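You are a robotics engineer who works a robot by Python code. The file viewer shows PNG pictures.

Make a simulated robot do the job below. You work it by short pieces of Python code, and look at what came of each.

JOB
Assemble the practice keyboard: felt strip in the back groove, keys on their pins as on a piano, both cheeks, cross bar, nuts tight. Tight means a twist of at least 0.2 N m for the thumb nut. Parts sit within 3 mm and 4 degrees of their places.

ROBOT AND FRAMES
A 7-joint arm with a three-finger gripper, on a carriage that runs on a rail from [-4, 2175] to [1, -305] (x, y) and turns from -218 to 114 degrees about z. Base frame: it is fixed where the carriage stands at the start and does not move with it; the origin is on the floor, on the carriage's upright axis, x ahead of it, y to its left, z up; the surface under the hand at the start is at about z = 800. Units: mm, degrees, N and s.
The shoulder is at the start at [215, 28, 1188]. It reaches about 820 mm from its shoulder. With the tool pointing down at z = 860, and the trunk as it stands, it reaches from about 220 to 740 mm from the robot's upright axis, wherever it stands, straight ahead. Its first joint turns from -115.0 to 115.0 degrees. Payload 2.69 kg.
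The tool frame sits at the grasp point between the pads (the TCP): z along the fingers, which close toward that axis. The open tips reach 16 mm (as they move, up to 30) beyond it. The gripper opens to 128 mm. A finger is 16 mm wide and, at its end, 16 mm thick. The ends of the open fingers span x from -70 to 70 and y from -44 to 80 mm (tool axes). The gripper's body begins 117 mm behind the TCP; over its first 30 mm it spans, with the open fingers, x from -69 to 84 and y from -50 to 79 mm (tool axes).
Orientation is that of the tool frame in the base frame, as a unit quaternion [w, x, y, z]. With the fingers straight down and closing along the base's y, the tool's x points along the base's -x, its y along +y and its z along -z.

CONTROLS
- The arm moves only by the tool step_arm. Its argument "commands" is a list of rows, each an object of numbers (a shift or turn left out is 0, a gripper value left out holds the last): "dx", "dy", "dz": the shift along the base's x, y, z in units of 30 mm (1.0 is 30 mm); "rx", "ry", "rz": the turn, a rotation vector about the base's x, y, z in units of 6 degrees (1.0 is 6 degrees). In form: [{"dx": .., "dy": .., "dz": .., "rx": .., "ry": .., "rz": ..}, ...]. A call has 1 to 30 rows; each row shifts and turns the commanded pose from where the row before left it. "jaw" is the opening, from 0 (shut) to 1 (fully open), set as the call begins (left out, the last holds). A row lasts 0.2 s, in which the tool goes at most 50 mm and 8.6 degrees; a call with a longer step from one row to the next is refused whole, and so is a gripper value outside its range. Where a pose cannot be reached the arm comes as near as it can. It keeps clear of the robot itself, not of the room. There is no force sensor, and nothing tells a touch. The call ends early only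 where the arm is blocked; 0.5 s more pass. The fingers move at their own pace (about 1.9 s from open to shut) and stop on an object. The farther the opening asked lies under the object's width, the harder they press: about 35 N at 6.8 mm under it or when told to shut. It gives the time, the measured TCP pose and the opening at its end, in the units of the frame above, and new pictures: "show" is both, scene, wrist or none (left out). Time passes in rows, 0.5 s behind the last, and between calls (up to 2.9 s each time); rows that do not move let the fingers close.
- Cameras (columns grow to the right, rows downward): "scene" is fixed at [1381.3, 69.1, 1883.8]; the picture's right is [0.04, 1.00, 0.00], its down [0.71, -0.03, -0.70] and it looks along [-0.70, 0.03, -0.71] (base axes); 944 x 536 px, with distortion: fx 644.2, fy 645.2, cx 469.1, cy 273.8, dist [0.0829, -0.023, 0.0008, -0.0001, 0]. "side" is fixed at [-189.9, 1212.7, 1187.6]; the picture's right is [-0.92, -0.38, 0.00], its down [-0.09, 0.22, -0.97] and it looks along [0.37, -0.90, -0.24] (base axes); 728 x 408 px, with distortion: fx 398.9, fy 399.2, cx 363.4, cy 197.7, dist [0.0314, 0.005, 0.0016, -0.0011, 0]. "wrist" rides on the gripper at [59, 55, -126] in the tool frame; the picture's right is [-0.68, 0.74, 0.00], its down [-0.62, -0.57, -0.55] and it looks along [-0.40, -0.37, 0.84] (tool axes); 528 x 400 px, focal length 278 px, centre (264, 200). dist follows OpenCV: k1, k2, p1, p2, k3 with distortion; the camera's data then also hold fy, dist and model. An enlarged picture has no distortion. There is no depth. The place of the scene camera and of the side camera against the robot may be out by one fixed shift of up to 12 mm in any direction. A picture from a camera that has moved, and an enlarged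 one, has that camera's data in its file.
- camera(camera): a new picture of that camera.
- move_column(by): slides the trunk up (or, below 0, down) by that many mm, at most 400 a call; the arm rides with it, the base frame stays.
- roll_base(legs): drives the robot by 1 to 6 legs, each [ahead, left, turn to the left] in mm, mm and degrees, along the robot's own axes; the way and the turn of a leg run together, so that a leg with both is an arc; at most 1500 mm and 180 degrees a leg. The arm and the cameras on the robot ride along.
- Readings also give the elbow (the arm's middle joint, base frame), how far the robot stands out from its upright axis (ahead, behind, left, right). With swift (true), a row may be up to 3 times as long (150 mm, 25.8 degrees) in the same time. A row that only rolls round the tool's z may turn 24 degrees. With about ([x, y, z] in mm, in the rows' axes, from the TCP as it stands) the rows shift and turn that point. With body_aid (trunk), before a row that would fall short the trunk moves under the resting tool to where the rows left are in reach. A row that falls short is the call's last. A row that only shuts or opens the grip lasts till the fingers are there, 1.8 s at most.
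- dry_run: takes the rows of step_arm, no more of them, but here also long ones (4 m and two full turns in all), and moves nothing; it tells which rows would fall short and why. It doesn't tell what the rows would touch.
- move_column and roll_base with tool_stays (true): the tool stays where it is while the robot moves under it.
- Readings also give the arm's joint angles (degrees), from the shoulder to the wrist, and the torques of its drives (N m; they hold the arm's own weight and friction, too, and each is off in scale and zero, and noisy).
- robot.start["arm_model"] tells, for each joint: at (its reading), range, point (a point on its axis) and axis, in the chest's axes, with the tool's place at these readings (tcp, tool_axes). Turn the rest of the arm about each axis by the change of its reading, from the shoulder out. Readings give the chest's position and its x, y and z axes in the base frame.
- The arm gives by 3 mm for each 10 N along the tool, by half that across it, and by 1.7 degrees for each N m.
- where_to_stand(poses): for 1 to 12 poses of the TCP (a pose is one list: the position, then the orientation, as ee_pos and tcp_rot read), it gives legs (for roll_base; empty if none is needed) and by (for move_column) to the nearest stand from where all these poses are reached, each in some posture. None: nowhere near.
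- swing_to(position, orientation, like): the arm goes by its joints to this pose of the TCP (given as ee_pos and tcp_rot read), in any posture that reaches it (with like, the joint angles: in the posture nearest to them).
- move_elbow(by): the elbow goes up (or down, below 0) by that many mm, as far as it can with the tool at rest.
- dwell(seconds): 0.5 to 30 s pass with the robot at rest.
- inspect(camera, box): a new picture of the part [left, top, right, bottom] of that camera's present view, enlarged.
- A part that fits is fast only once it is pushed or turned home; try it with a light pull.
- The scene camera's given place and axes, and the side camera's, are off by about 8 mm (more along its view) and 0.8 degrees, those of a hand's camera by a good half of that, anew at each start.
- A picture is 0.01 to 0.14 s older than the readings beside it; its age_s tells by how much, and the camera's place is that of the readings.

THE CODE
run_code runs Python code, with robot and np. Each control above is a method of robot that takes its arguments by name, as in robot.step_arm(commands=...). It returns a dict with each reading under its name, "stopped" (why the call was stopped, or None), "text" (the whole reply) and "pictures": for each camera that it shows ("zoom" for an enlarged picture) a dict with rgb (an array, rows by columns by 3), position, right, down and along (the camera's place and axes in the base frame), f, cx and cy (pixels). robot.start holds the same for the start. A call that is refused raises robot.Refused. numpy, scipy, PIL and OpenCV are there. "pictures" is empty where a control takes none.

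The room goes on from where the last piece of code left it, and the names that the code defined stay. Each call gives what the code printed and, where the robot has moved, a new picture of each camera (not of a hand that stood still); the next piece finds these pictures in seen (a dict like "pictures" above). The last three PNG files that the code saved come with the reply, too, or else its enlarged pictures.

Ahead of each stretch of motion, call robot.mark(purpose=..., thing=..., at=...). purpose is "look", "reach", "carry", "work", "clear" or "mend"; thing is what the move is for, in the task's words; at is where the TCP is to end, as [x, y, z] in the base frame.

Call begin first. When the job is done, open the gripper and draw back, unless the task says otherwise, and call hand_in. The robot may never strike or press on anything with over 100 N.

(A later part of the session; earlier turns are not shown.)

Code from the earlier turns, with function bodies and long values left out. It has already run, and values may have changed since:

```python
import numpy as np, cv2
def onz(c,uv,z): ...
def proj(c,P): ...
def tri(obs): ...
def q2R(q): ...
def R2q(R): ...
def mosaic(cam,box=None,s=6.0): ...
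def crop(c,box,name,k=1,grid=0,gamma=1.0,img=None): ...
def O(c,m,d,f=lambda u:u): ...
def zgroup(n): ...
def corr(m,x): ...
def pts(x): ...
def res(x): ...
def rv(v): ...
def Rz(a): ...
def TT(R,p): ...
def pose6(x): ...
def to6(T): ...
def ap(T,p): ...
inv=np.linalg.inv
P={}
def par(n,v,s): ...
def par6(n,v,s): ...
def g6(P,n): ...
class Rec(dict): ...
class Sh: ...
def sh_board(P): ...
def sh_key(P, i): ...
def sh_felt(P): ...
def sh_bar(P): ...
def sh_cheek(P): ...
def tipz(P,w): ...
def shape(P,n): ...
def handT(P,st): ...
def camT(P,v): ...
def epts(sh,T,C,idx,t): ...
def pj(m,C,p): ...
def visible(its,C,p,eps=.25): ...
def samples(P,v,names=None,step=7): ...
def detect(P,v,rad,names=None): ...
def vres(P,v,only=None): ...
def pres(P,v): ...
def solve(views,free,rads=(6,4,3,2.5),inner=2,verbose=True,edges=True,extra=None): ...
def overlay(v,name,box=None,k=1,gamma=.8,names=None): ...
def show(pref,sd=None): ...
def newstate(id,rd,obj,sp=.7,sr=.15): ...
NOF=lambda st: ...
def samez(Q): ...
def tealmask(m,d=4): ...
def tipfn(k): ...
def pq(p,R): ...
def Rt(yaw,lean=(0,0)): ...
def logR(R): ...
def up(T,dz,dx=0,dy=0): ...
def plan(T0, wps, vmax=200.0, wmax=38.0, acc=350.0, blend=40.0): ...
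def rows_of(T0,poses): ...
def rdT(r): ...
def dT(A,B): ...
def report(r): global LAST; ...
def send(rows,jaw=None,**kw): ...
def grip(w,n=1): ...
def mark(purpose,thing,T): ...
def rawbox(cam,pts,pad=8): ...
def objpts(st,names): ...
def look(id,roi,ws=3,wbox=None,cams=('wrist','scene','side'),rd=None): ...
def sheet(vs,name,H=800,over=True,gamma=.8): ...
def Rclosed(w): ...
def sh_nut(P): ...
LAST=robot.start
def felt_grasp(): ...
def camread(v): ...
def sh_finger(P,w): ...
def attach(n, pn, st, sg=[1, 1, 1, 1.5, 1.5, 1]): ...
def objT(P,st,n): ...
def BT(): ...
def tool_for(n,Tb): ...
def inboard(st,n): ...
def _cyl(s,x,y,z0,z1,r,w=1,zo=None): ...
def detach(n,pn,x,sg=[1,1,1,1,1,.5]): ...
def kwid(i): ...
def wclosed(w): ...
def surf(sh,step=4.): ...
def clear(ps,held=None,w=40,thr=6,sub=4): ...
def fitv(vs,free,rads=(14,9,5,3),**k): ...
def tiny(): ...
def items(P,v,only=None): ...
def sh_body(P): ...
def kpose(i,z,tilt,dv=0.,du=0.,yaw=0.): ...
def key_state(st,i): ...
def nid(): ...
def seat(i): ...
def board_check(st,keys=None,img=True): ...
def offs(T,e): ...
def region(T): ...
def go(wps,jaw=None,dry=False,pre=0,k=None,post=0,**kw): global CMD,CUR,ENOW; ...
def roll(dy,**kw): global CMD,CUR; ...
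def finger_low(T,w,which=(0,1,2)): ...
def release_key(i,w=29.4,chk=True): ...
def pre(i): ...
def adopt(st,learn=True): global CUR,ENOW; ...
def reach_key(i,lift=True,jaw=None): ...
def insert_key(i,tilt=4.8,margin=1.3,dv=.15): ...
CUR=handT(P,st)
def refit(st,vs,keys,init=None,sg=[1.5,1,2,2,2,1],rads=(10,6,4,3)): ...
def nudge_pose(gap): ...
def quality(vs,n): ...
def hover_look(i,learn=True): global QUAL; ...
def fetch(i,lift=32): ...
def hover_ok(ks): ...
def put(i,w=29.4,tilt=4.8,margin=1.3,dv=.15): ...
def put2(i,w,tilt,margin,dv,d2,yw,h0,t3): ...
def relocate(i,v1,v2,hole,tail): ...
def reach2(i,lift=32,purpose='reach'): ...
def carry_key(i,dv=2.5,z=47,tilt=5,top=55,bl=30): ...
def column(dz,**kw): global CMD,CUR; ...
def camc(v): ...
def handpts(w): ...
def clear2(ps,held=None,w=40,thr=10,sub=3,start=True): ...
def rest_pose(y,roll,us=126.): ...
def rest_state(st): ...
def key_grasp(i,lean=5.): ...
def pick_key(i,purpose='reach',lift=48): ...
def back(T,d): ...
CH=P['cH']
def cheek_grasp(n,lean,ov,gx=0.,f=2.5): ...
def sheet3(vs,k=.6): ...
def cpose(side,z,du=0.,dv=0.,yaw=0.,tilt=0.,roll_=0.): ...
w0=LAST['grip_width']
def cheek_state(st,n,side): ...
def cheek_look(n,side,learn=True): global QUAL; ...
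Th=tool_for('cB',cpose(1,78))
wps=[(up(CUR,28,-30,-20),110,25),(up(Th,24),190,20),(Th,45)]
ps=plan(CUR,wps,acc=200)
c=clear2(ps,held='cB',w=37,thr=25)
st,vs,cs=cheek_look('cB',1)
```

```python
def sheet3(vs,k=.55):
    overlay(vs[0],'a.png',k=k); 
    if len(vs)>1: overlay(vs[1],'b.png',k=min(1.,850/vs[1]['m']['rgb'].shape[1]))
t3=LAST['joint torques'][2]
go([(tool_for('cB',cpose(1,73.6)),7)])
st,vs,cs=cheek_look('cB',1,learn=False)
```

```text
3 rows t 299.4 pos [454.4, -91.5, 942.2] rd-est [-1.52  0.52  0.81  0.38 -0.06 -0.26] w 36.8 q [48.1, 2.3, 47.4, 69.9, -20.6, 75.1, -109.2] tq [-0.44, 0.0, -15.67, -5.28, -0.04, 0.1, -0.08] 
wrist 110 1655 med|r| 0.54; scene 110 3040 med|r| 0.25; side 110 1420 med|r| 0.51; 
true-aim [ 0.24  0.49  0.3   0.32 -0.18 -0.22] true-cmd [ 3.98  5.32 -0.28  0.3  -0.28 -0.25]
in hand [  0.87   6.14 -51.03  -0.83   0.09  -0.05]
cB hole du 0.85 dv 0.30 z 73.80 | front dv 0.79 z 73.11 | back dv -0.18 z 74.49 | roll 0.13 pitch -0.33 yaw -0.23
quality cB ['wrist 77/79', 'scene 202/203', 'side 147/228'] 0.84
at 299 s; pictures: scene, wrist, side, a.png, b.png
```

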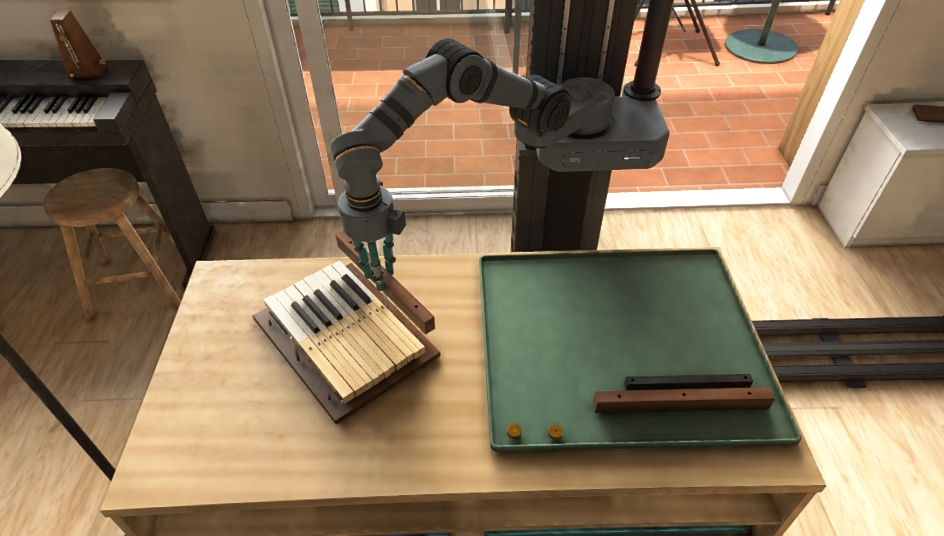

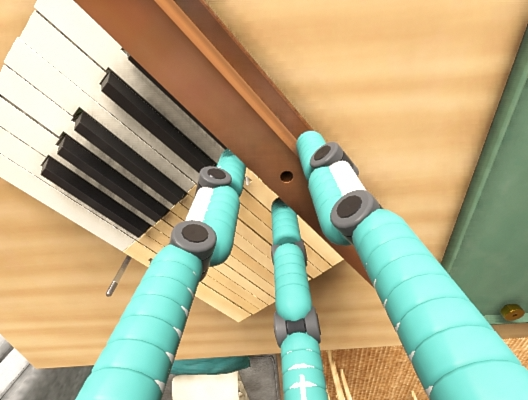

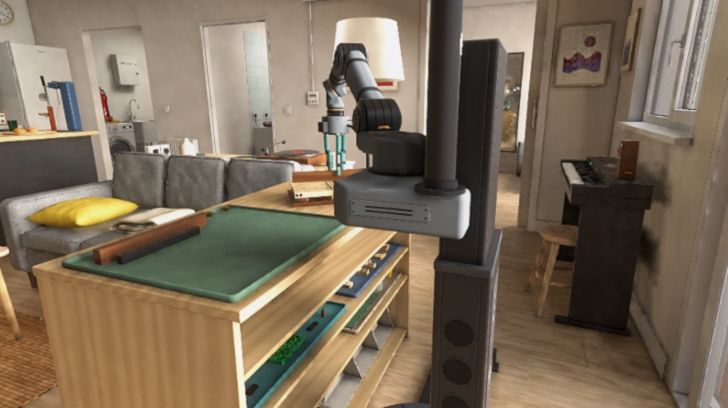

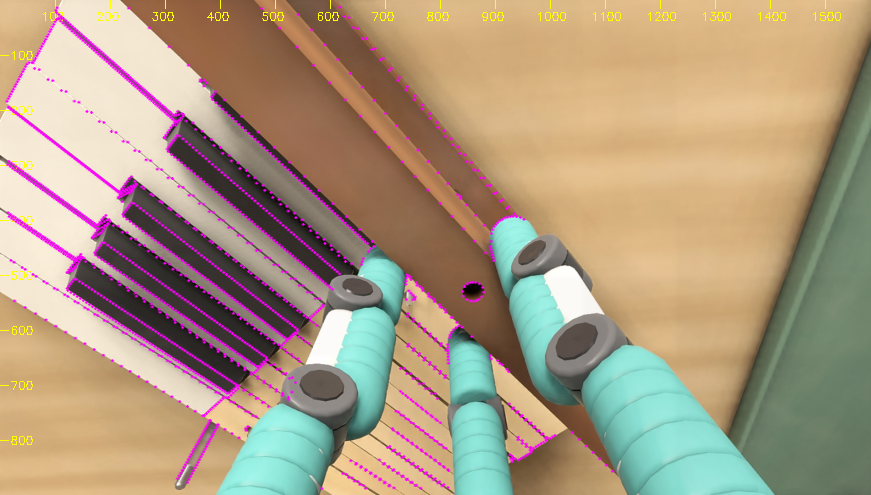

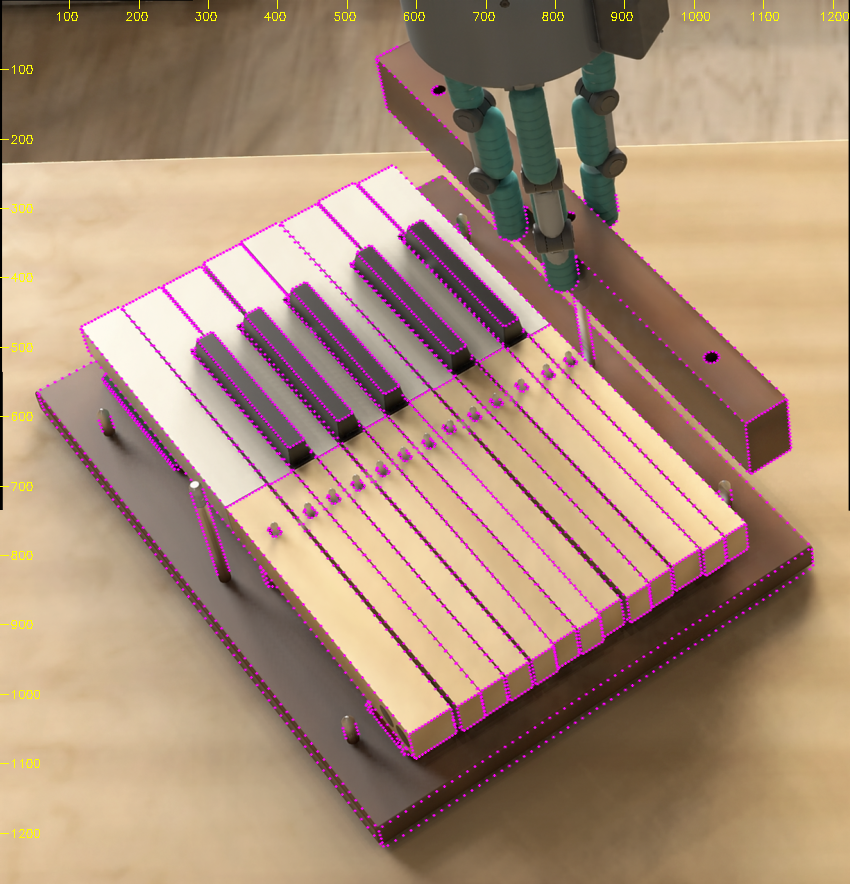

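```python
go([(tool_for('cB',cpose(1,72.6)),5,.5),(tool_for('cB',cpose(1,66.5)),9)],k=.8)
st,vs,cs=cheek_look('cB',1,learn=False); tiny()
```

```text
6 rows t 301.0 pos [454.6, -91.9, 933.5] rd-est [-1.26  0.11 -0.91  0.04  0.19 -0.02] w 36.8 q [47.9, 2.4, 48.0, 70.7, -20.4, 73.3, -108.5] tq [-0.66, 0.05, -16.57, -5.05, -0.03, -0.01, 0.0] 
wrist 111 1681 med|r| 0.50; scene 111 3033 med|r| 0.24; side 111 1181 med|r| 0.52; 
true-aim [-0.14 -0.22 -0.71 -0.02  0.11  0.04] true-cmd [ 3.71  5.06 -0.97  0.23 -0.12 -0.18]
in hand [  0.82   6.19 -50.87  -0.82   0.07  -0.04]
cB hole du -0.38 dv 0.02 z 65.96 | front dv -0.07 z 66.12 | back dv 0.11 z 65.80 | roll 0.07 pitch 0.08 yaw 0.04
quality cB ['wrist 79/79', 'scene 202/204', 'side 149/228'] 0.84
at 301 s; pictures: scene, wrist, side, b.png, a.png
```

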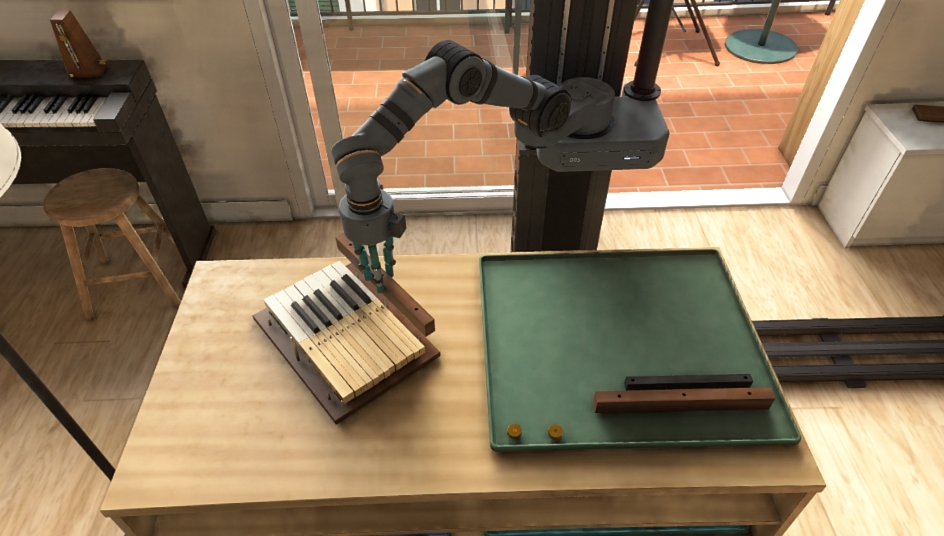

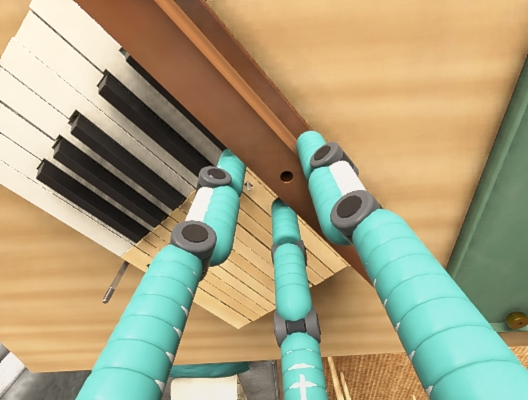

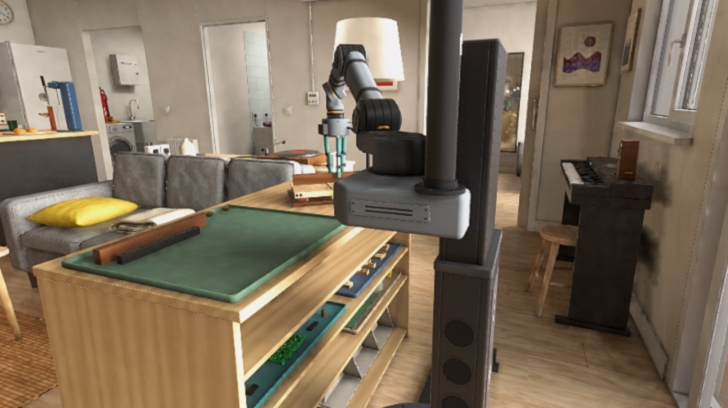

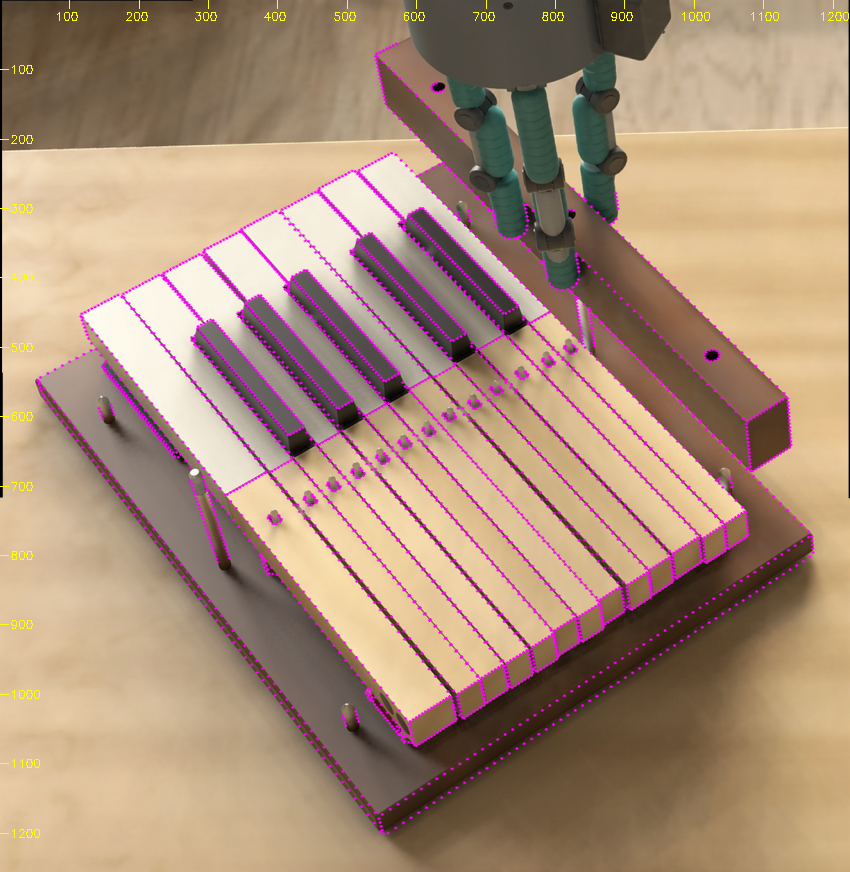

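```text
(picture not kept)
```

```python
print([np.round(b,1).tolist() for b in shape(P,'board').B])
print(P['pv0'],P['pv1'],P['pv12'])
for z in (22,20,18,16,14):
    T=tool_for('cB',cpose(1,z)); 
    print(z,'tip z %.1f'%finger_low(T,37),{k:v for k,v in clear2([T],held='cB',w=37,thr=6,start=False).items()},{k:v for k,v in clear2([T],held='cB',w=48,thr=6,start=False).items() if k[0]=='f'})
R=37/2+8
for k in range(3): print(ap(inv(BT())@T,Rz(120*k)@np.array([0,R,tipz(P,37)])))
```

```text
[[-168.8, -123.5, -16.0, 168.8, 123.5, 0.0], [-2.2, 105.2, 3.0, 2.2, 109.6, 72.0], [117.6, 105.1, 1.0, 122.2, 109.7, 17.0], [-122.2, 105.1, 1.0, -117.6, 109.7, 17.0], [-2.2, -109.6, 3.0, 2.2, -105.2, 72.0], [117.6, -109.7, 1.0, 122.2, -105.1, 17.0], [-122.2, -109.7, 1.0, -117.6, -105.1, 17.0], [-139.4, 80.8, 5.0, -136.6, 83.6, 19.0], [-139.4, 57.3, 5.0, -136.6, 60.1, 19.0], [-139.4, 33.8, 5.0, -136.6, 36.6, 19.0], [-139.4, 10.3, 5.0, -136.6, 13.2, 19.0], [-139.4, -13.2, 5.0, -136.6, -10.3, 19.0], [-139.4, -36.7, 5.0, -136.6, -33.8, 19.0], [-139.4, -60.1, 5.0, -136.6, -57.3, 19.0], [-139.4, -83.6, 5.0, -136.6, -80.8, 19.0], [-92.5, 72.4, 5.0, -89.6, 75.2, 19.0], [-92.5, 42.2, 5.0, -89.6, 45.0, 19.0], [-92.5, 1.9, 5.0, -89.6, 4.8, 19.0], [-92.5, -24.9, 5.0, -89.6, -22.1, 19.0], [-92.5, -51.8, 5.0, -89.6, -48.9, 19.0], [15.5, 85.8, 14.0, 18.4, 88.6, 39.0], [15.5, 72.4, 14.0, 18.4, 75.2, 39.0], [15.5, 57.3, 14.0, 18.4, 60.1, 39.0], [15.5, 42.2, 14.0, 18.4, 45.0, 39.0], [15.5, 28.8, 14.0, 18.4, 31.6, 39.0], [15.5, 15.3, 14.0, 18.4, 18.2, 39.0], [15.5, 1.9, 14.0, 18.4, 4.8, 39.0], [15.5, -11.5, 14.0, 18.4, -8.7, 39.0], [15.5, -24.9, 14.0, 18.4, -22.1, 39.0], [15.5, -38.4, 14.0, 18.4, -35.5, 39.0], [15.5, -51.8, 14.0, 18.4, -48.9, 39.0], [15.5, -65.2, 14.0, 18.4, -62.3, 39.0], [15.5, -83.6, 14.0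, 18.4, -80.8, 39.0], [14.7, -93.8, 0.0, 19.3, 93.8, 12.9], [-152.7, -93.8, 0.0, -75.4, 93.8, 3.6], [109.5, -93.8, 0.0, 113.7, 93.8, 4.6], [139.5, -93.8, 0.0, 143.7, 93.8, 4.6]]
87.1987716743285 73.79739477300006 -82.1905374385362
22 tip z 42.8 {'fing-board': '4.2@33%', 'fing-k4': '0.7@33%', 'cB-board': '0.9@33%', 'cB-k2': '1.6@33%'} {'fing-board': '4.0@33%', 'fing-k4': '-2.0@33%'}
20 tip z 40.8 {'fing-board': '2.4@33%', 'fing-k4': '0.7@33%', 'cB-board': '0.9@33%', 'cB-k2': '1.7@33%'} {'fing-board': '2.1@33%', 'fing-k4': '-2.0@33%'}
18 tip z 38.8 {'fing-board': '1.4@33%', 'fing-k2': '5.8@33%', 'fing-k4': '0.6@33%', 'cB-board': '0.9@33%', 'cB-k2': '1.7@33%', 'cB-felt': '5.9@33%'} {'fing-board': '1.0@33%', 'fing-k2': '5.8@33%', 'fing-k4': '-2.0@33%'}
16 tip z 36.8 {'fing-board': '1.4@33%', 'fing-k2': '3.8@33%', 'fing-k4': '0.6@33%', 'cB-board': '0.9@33%', 'cB-k2': '1.7@33%', 'cB-felt': '4.2@33%'} {'fing-board': '1.0@33%', 'fing-k2': '3.8@33%', 'fing-k4': '-2.1@33%'}
14 tip z 34.8 {'fing-board': '1.4@33%', 'fing-k2': '1.8@33%', 'fing-k4': '0.6@33%', 'cB-board': '0.9@33%', 'cB-k2': '1.7@33%', 'cB-felt': '2.8@33%'} {'fing-board': '1.0@33%', 'fing-k2': '1.8@33%', 'fing-k4': '-2.1@33%'}
[ -0.87 127.41  35.49]
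[22.11 87.68 34.95]
[-23.79  87.64  34.89]
at 301 s; pictures: none, as the robot has not moved
```

```python
go([(tool_for('cB',cpose(1,36)),30,2),(tool_for('cB',cpose(1,20.5)),18)],k=.6)
st,vs,cs=cheek_look('cB',1,learn=False)
```

```text
10 rows t 303.4 pos [455.5, -91.1, 888.2] rd-est [-0.43  0.9  -0.05  0.07  0.18 -0.01] w 36.8 q [47.3, 3.2, 52.1, 74.0, -17.4, 64.2, -105.6] tq [-0.55, -0.66, -16.26, -4.8, -0.18, 0.31, -0.11] 
wrist 112 1496 med|r| 0.63; scene 112 2886 med|r| 0.26; side 112 716 med|r| 0.55; 
true-aim [-0.31  0.47  0.61 -0.17  0.02 -0.03] true-cmd [ 3.24  5.53 -0.06 -0.02 -0.08 -0.18]
in hand [  1.01   6.32 -50.85  -0.48  -0.12   0.  ]
cB hole du 0.12 dv 0.57 z 21.12 | front dv 0.54 z 20.96 | back dv 0.60 z 21.27 | roll 0.21 pitch -0.08 yaw 0.01
quality cB ['wrist 70/73', 'scene 146/148', 'side 118/228'] 0.74
at 303 s; pictures: scene, wrist, side, a.png, b.png
```

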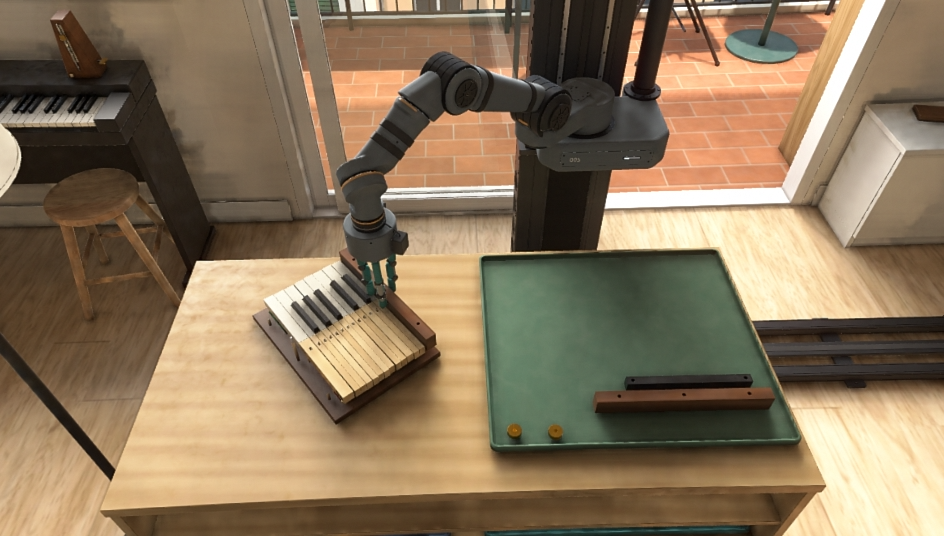

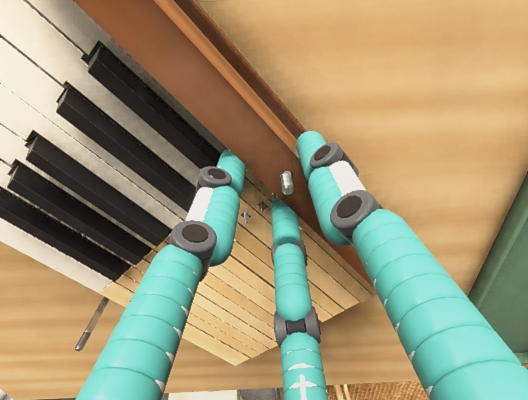

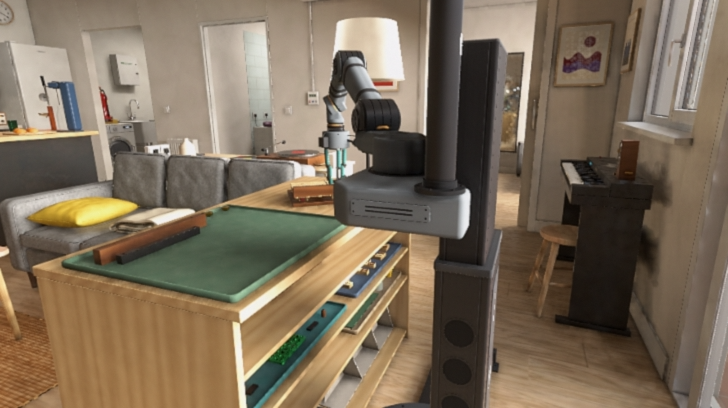

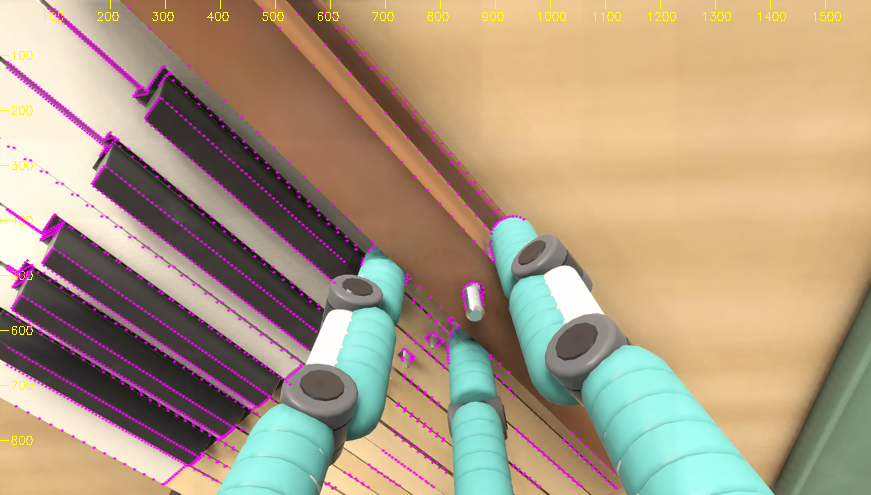

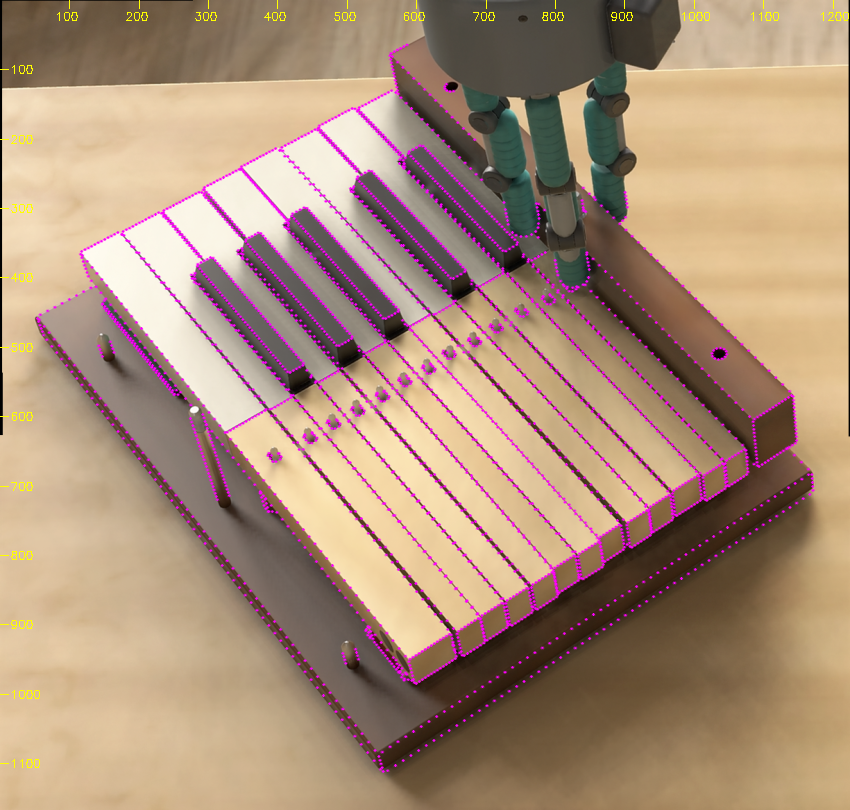

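```python
mark('clear','cheek',CUR); grip(41.5)
detach('cB','cB_b',to6(cpose(1,0)),[1,1,2,1,1,.5])
st,vs=look(nid(),['F','board','cB'],wbox=[0,0,528,300]); sd=fitv(vs,['cB_b']); adopt(st); cheek_state(st,'cB',1); quality(vs,'cB'); sheet3(vs)
```

```text
t 304.0 pos [455.4, -90.1, 888.0] rd-est [-0.22  1.44 -0.86  0.24  0.16  0.02] w 41.6 q [47.3, 3.2, 52.1, 74.2, -17.3, 64.0, -105.6] tq [-0.24, -0.54, -15.48, -4.69, -0.19, 0.11, -0.1] 
wrist 113 1589 med|r| 0.62; scene 113 2890 med|r| 0.25; side 113 1107 med|r| 0.53; 
true-aim [-0.59  0.86 -0.09  0.08  0.01 -0.01] true-cmd [ 2.65  6.39 -0.15  0.06 -0.07 -0.19]
cB hole du -0.16 dv 0.13 z -0.02 | front dv 0.10 z -0.03 | back dv 0.15 z -0.01 | roll 0.09 pitch -0.00 yaw 0.01
quality cB ['wrist 74/86', 'scene 144/149', 'side 93/237'] 0.66
at 304 s; pictures: scene, wrist, side, a.png, b.png
```

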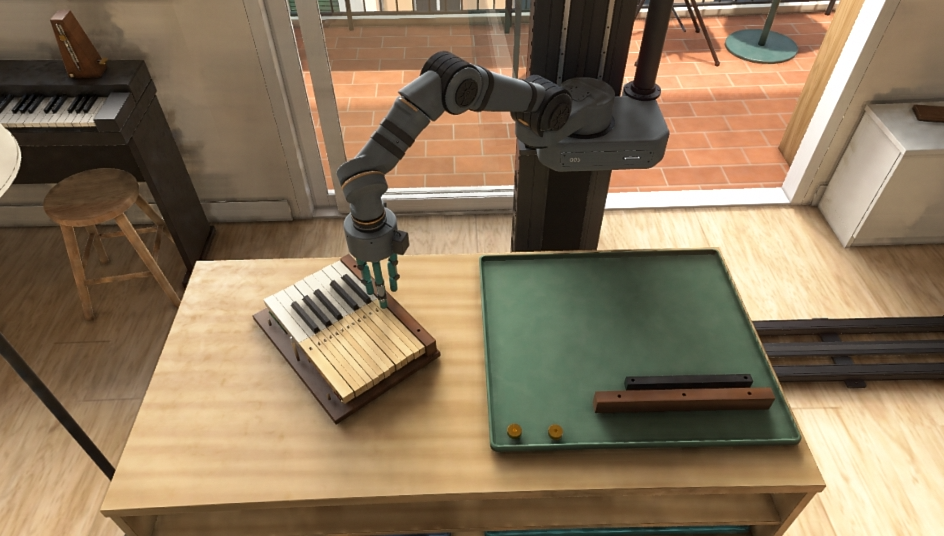

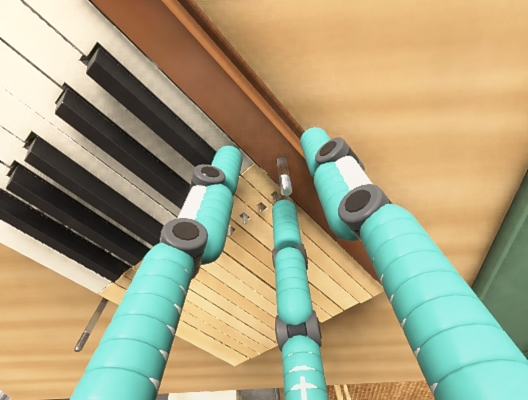

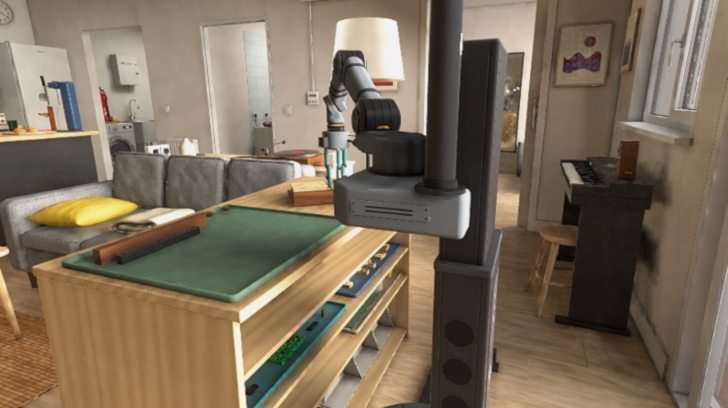

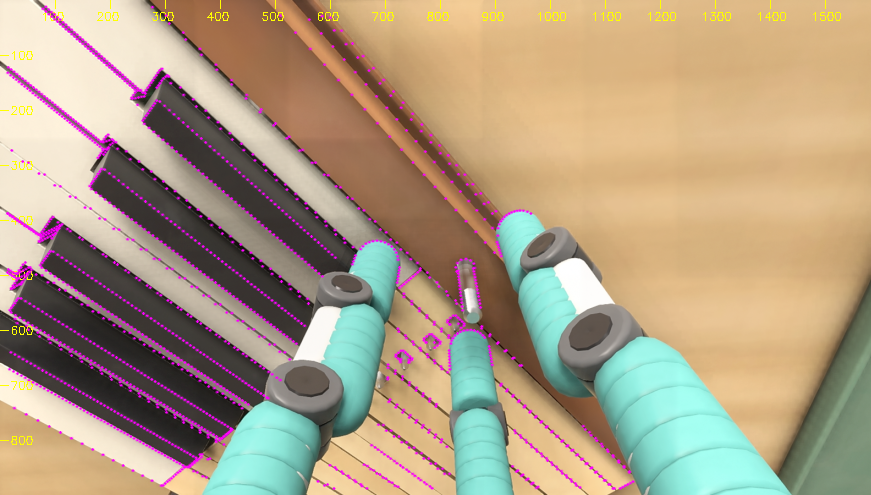

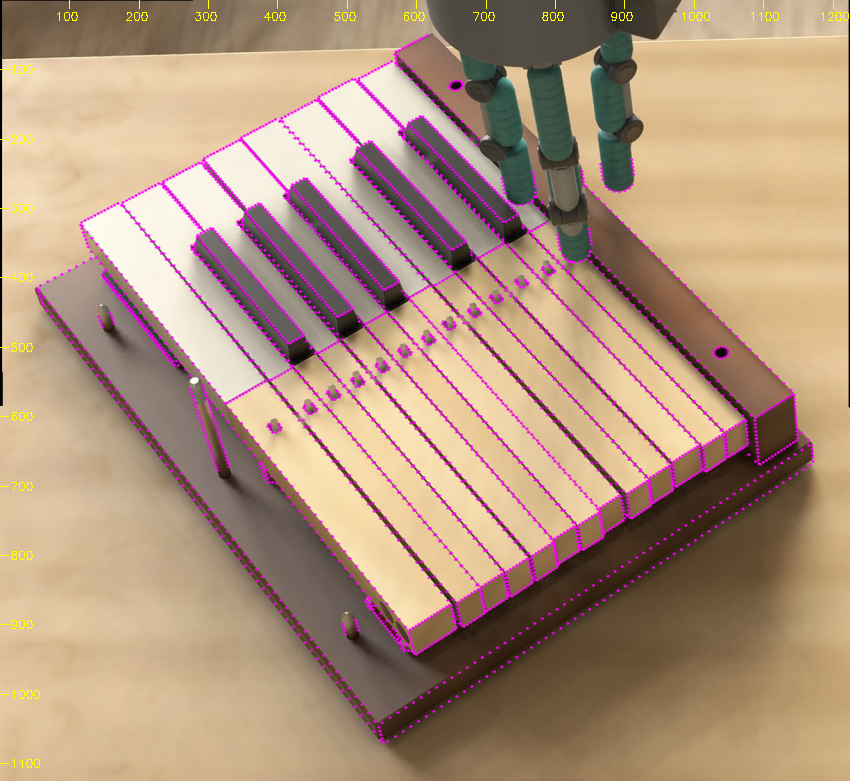

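```python
G,wA,d=cheek_grasp('cA',0,11.5); print(G.round(1),wA)
wps=[(up(CUR,48),110,14),(up(G,55),200,25),(up(G,24),70)]
ps=plan(CUR,wps); c=clear2(ps,w=42,thr=14); print(len(ps),c)
print(clear2([up(G,24),G],w=55,thr=14,start=False))
_=go(wps+[(G,40)],dry=True)
```

```text
[[  0.   -1.   -0.  717.5]
 [ -1.   -0.   -0.  485.8]
 [  0.    0.   -1.  863.9]
 [  0.    0.    0.    1. ]] 37.100315005691975
23 {'fing-board': '5.2@1%', 'fing-k2': '11.1@1%', 'fing-k4': '1.0@1%', 'fing-cA': '12.5@100%', 'fing-cB': '7.5@1%'}
{'fing-bar': '3.7@100%', 'fing-cA': '4.5@83%'}
27 rows; every row is in reach
at 304 s; pictures: scene, wrist, side
```

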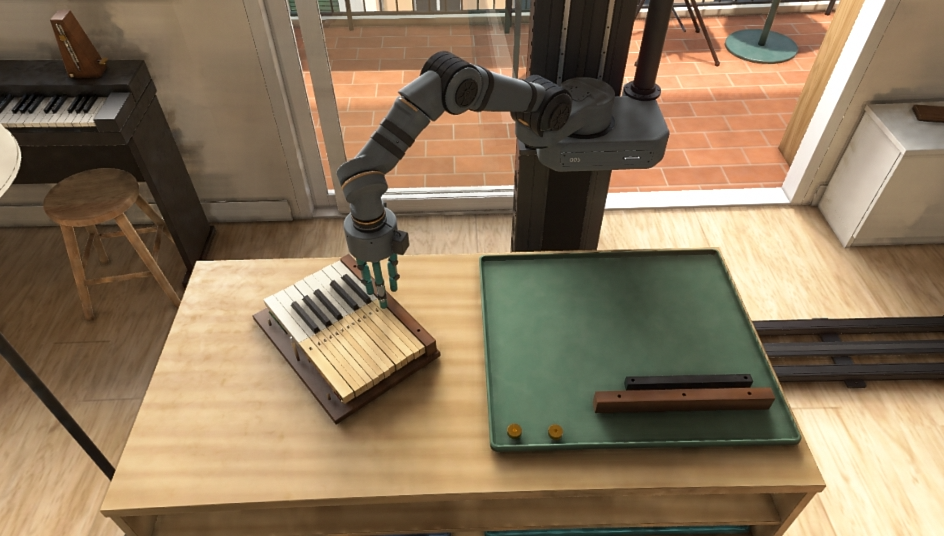

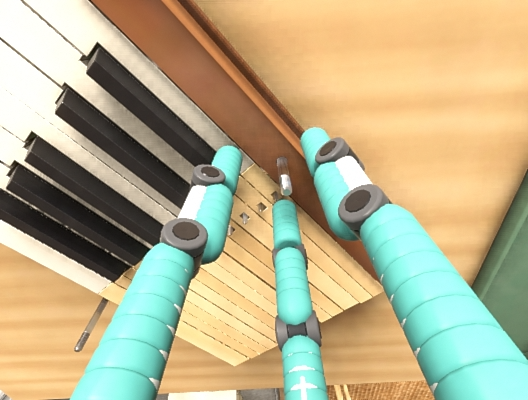

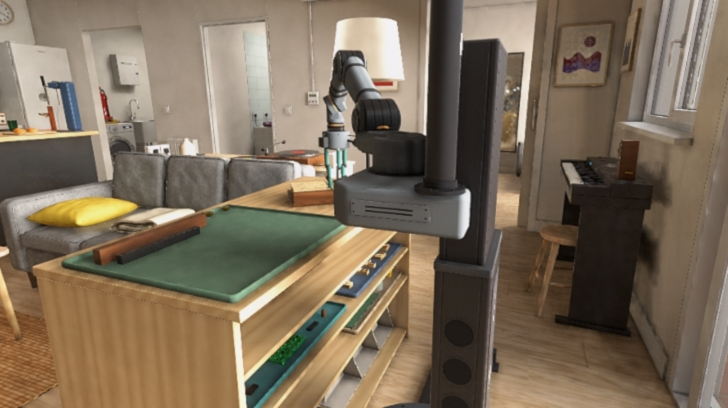

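```python
mark('reach','cheek',G); go(wps)
st,vs=look(nid(),['F','cA'],wbox=[0,0,528,300]); sd=fitv(vs,[]); adopt(st); q=quality(vs,'cA'); d=dT(G,CUR); print(d); assert q>.7 and np.abs(d[:2]).max()<6
go([(up(G,15),25,3),(G,28)],jaw=55,acc=120)
st,vs=look(nid(),['F','cA'],cams=('wrist','scene'),wbox=[0,0,528,300]); sd=fitv(vs,[]); adopt(st); d=dT(G,CUR); print(d); assert abs(d[2])<2.2 and abs(d[0])<2.5
grip(0,2); n='cA'
st,vs=look(nid(),['F',n],wbox=[0,0,528,300])
par6(n+'_1',g6(P,'cA_0'),[2,2,.5,2,.3,2]); st['obj'][n]=('world',n+'_1')
sd=fitv(vs,[n+'_1']); adopt(st); print(g6(P,n+'_1')-g6(P,'cA_0')); quality(vs,n); attach(n,n+'_h',st); print(g6(P,n+'_h'), 'overlap', tipz(P,36.8)+g6(P,n+'_h')[2]+CH); sheet3(vs)
```

```text
23 rows t 309.1 pos [716.8, 486.9, 887.1] rd-est [-0.67  1.06 -0.81  0.16  0.32 -0.16] w 41.6 q [-2.4, -9.4, 68.2, 38.9, -25.2, 86.9, -103.5] tq [-0.23, -0.77, -17.61, -4.67, -0.04, -0.09, -0.03] 
wrist 114 252 med|r| 0.36; scene 114 467 med|r| 0.20; side 114 522 med|r| 0.23; 
true-aim [-0.15  0.24 -0.58  0.07  0.43 -0.14] true-cmd [ 3.47  5.21 -1.37  0.12  0.41 -0.22]
quality cA ['wrist 82/94', 'scene 243/249', 'side 213/216'] 0.96
[  0.15  -0.24 -23.42  -0.07  -0.43   0.14]
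6 rows t 310.7 pos [715.8, 486.7, 863.0] rd-est [-1.67  0.86 -0.91  0.16 -0.16 -0.08] w 54.6 q [-1.1, -11.2, 69.1, 42.9, -22.8, 80.2, -100.5] tq [-0.25, -0.17, -17.61, -5.05, -0.07, 0.01, -0.08] 
wrist 115 227 med|r| 0.40; scene 115 446 med|r| 0.20; 
true-aim [-1.21  0.13 -0.73  0.11 -0.1  -0.1 ] true-cmd [ 2.31  5.27 -1.93  0.21  0.19 -0.27]
[ 1.21 -0.13  0.73 -0.11  0.1   0.1 ]
t 311.8 pos [716.1, 486.4, 863.1] rd-est [-0.16  0.42 -0.09 -0.03  0.02  0.02] w 37.0 q [-1.3, -11.0, 69.3, 42.4, -22.9, 80.6, -100.7] tq [-0.64, -0.57, -17.54, -5.04, -0.11, -0.09, -0.09] 
wrist 116 251 med|r| 0.40; scene 116 397 med|r| 0.22; side 116 494 med|r| 0.22; 
true-aim [ 0.52 -0.13  0.39 -0.07  0.14  0.02] true-cmd [ 2.83  5.14 -1.54  0.14  0.33 -0.25]
[-0.72  0.1  -0.    0.13  0.02 -0.05]
quality cA ['wrist 70/86', 'scene 230/242', 'side 206/208'] 0.94
[  0.05   6.62 -54.69   0.08   0.06   0.03] overlap 11.822251021948944
at 312 s; pictures: scene, wrist, side, a.png, b.png
```

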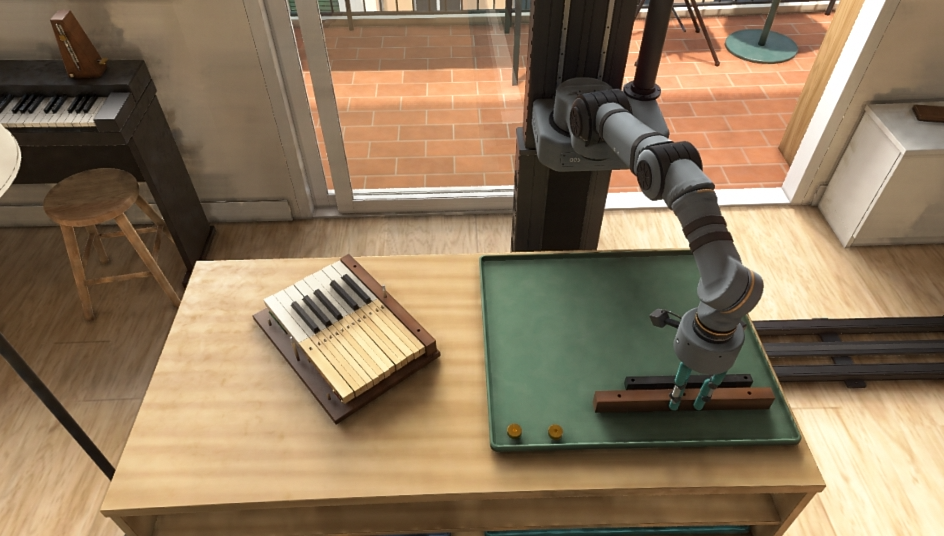

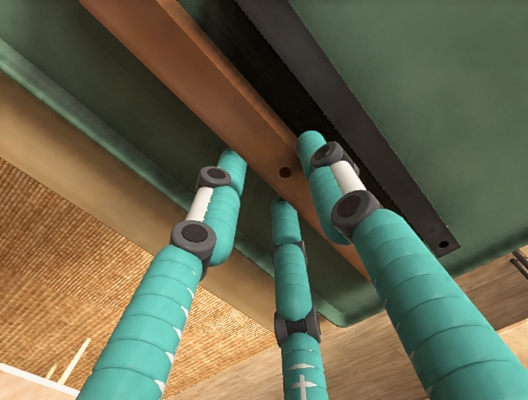

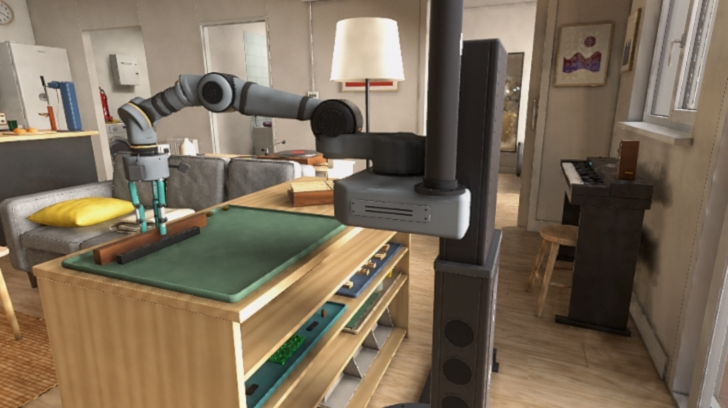

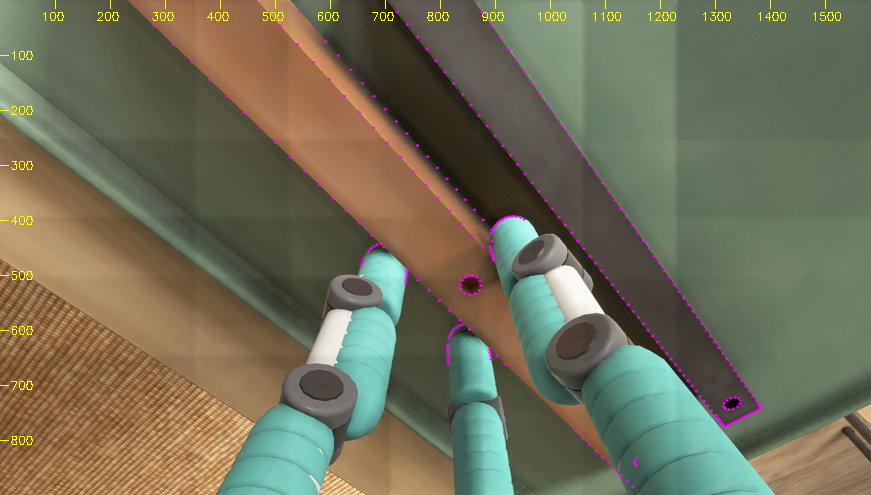

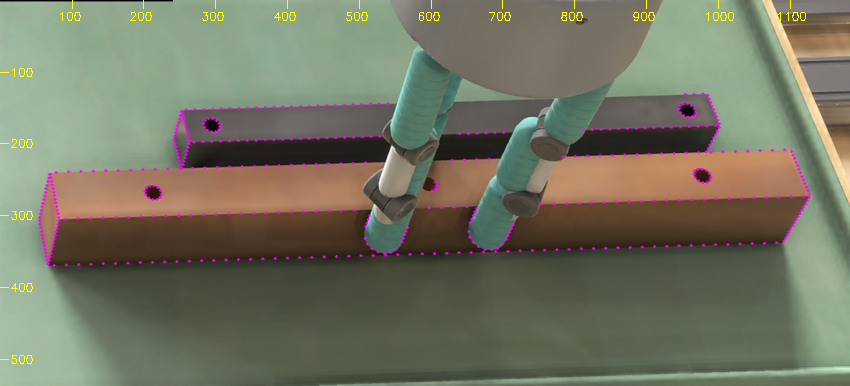

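```python
h0=g6(P,'cA_h'); w0=LAST['grip_width']
mark('carry','cheek',tool_for('cA',cpose(-1,10)))
go([(up(CUR,52),45)],acc=80,k=.5)
assert abs(LAST['grip_width']-w0)<1.5,'lost'
st,vs=look(nid(),['F','cA'],wbox=[0,0,528,300]); sd=fitv(vs,['cA_h']); adopt(st); print('slip',g6(P,'cA_h')-h0); quality(vs,'cA'); tiny()
DY=-252
Th=tool_for('cA',cpose(-1,78)); Tp=up(Th,16,0,-DY)
wps=[(up(CUR,22,-22,-45),130,25),(Tp,190)]
ps=plan(CUR,wps,acc=200); print(len(ps),clear2(ps,held='cA',w=37,thr=25), clear2([Tp,up(Tp,0,0,DY)],held='cA',w=37,thr=30,sub=60,start=False))
_=go(wps+[(up(Th,0,0,-DY),40),(up(tool_for('cA',cpose(-1,9)),0,0,-DY),150)],dry=True,acc=200)
```

```text
9 rows t 313.9 pos [716.4, 485.4, 917.1] rd-est [-0.38 -0.45  1.52 -0.04 -0.21 -0.  ] w 37.0 q [-2.9, -8.9, 65.0, 38.6, -26.9, 90.9, -105.1] tq [-1.08, -0.24, -17.9, -6.17, -0.11, 0.11, -0.09] 
wrist 117 249 med|r| 0.34; scene 117 276 med|r| 0.20; side 117 485 med|r| 0.20; 
true-aim [ 0.23 -0.75  1.47  0.15 -0.33  0.02] true-cmd [ 3.13  4.39 -0.02  0.29 -0.05 -0.22]
slip [-0.06  0.15 -0.05  0.2   0.16 -0.01]
quality cA ['wrist 78/86', 'scene 242/246', 'side 254/260'] 0.97
20 {'cA-board': '21.2@90%'} {'cA-board': '22.0@96%'}
29 rows; every row is in reach
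at 314 s; pictures: scene, wrist, side, a.png
```

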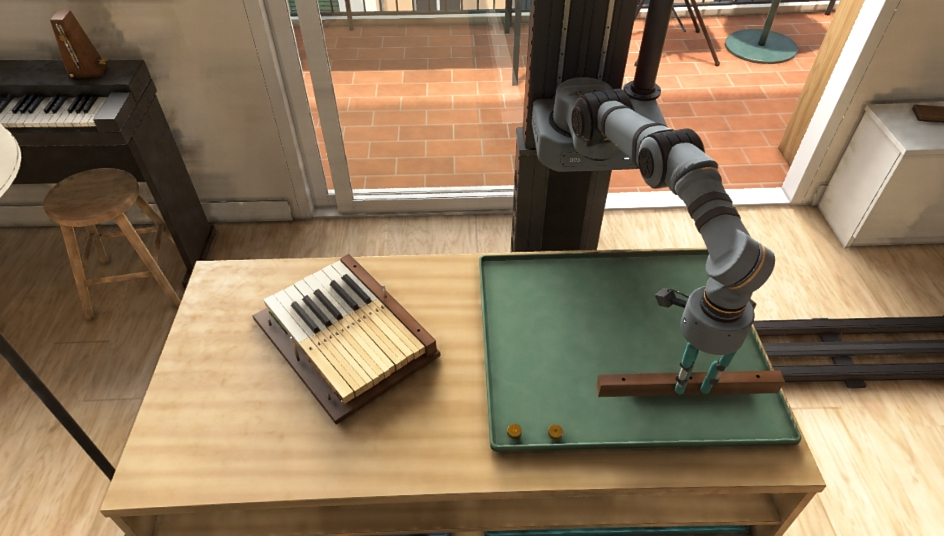

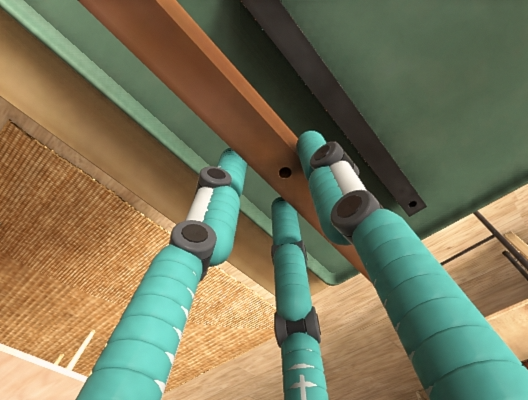

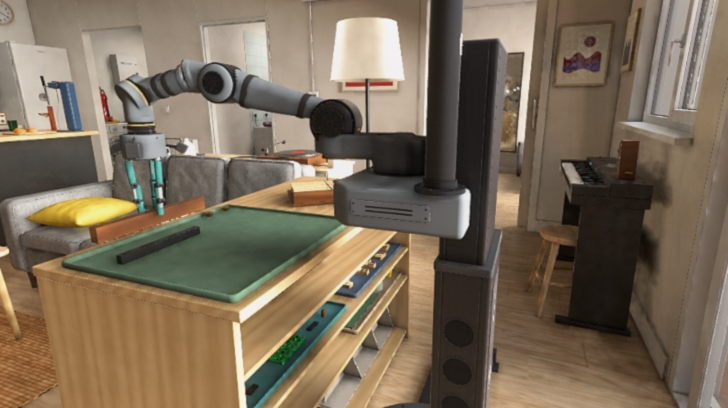

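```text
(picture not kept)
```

```python
go(wps,acc=200); assert abs(LAST['grip_width']-w0)<1.5,'lost'
roll(DY)
st,vs,cs=cheek_look('cA',-1)
```

```text
20 rows t 318.3 pos [586.9, -9.8, 962.4] rd-est [-0.92 -0.77 -3.35  0.2   0.38  0.16] w 37.0 q [34.4, 2.2, 56.7, 45.3, -27.8, 93.2, -102.4] tq [-0.82, -0.78, -17.69, -5.5, -0.07, -0.1, -0.09] 
t 320.5 pos [592.8, -257.2, 961.0] rd-est [ 4.98  3.83 -4.75  0.23  0.28  1.03] w 37.0 q [34.4, 2.2, 56.6, 45.4, -27.8, 93.1, -102.4] tq [-0.2, -0.91, -17.77, -5.91, -0.04, 0.13, -0.11] 
[-1.2, 114.5, 0.9] [0.3, 119.0, 1128.4]
wrist 118 1268 med|r| 0.32; scene 118 2668 med|r| 0.23; side 118 1776 med|r| 0.42; 
true-aim [ 5.28  6.16 -2.65 -0.05  0.2   1.04] true-cmd [ 7.89 11.66 -2.9   0.11  0.24  0.79]
in hand [  0.04   6.61 -54.74   0.11   0.06  -0.  ]
cA hole du 7.70 dv 1.55 z 91.36 | front dv -0.57 z 91.41 | back dv 3.67 z 91.31 | roll -0.09 pitch 0.02 yaw 1.01
quality cA ['wrist 76/76', 'scene 153/156', 'side 190/222'] 0.92
at 320 s; pictures: scene, wrist, side, a.png, b.png
```

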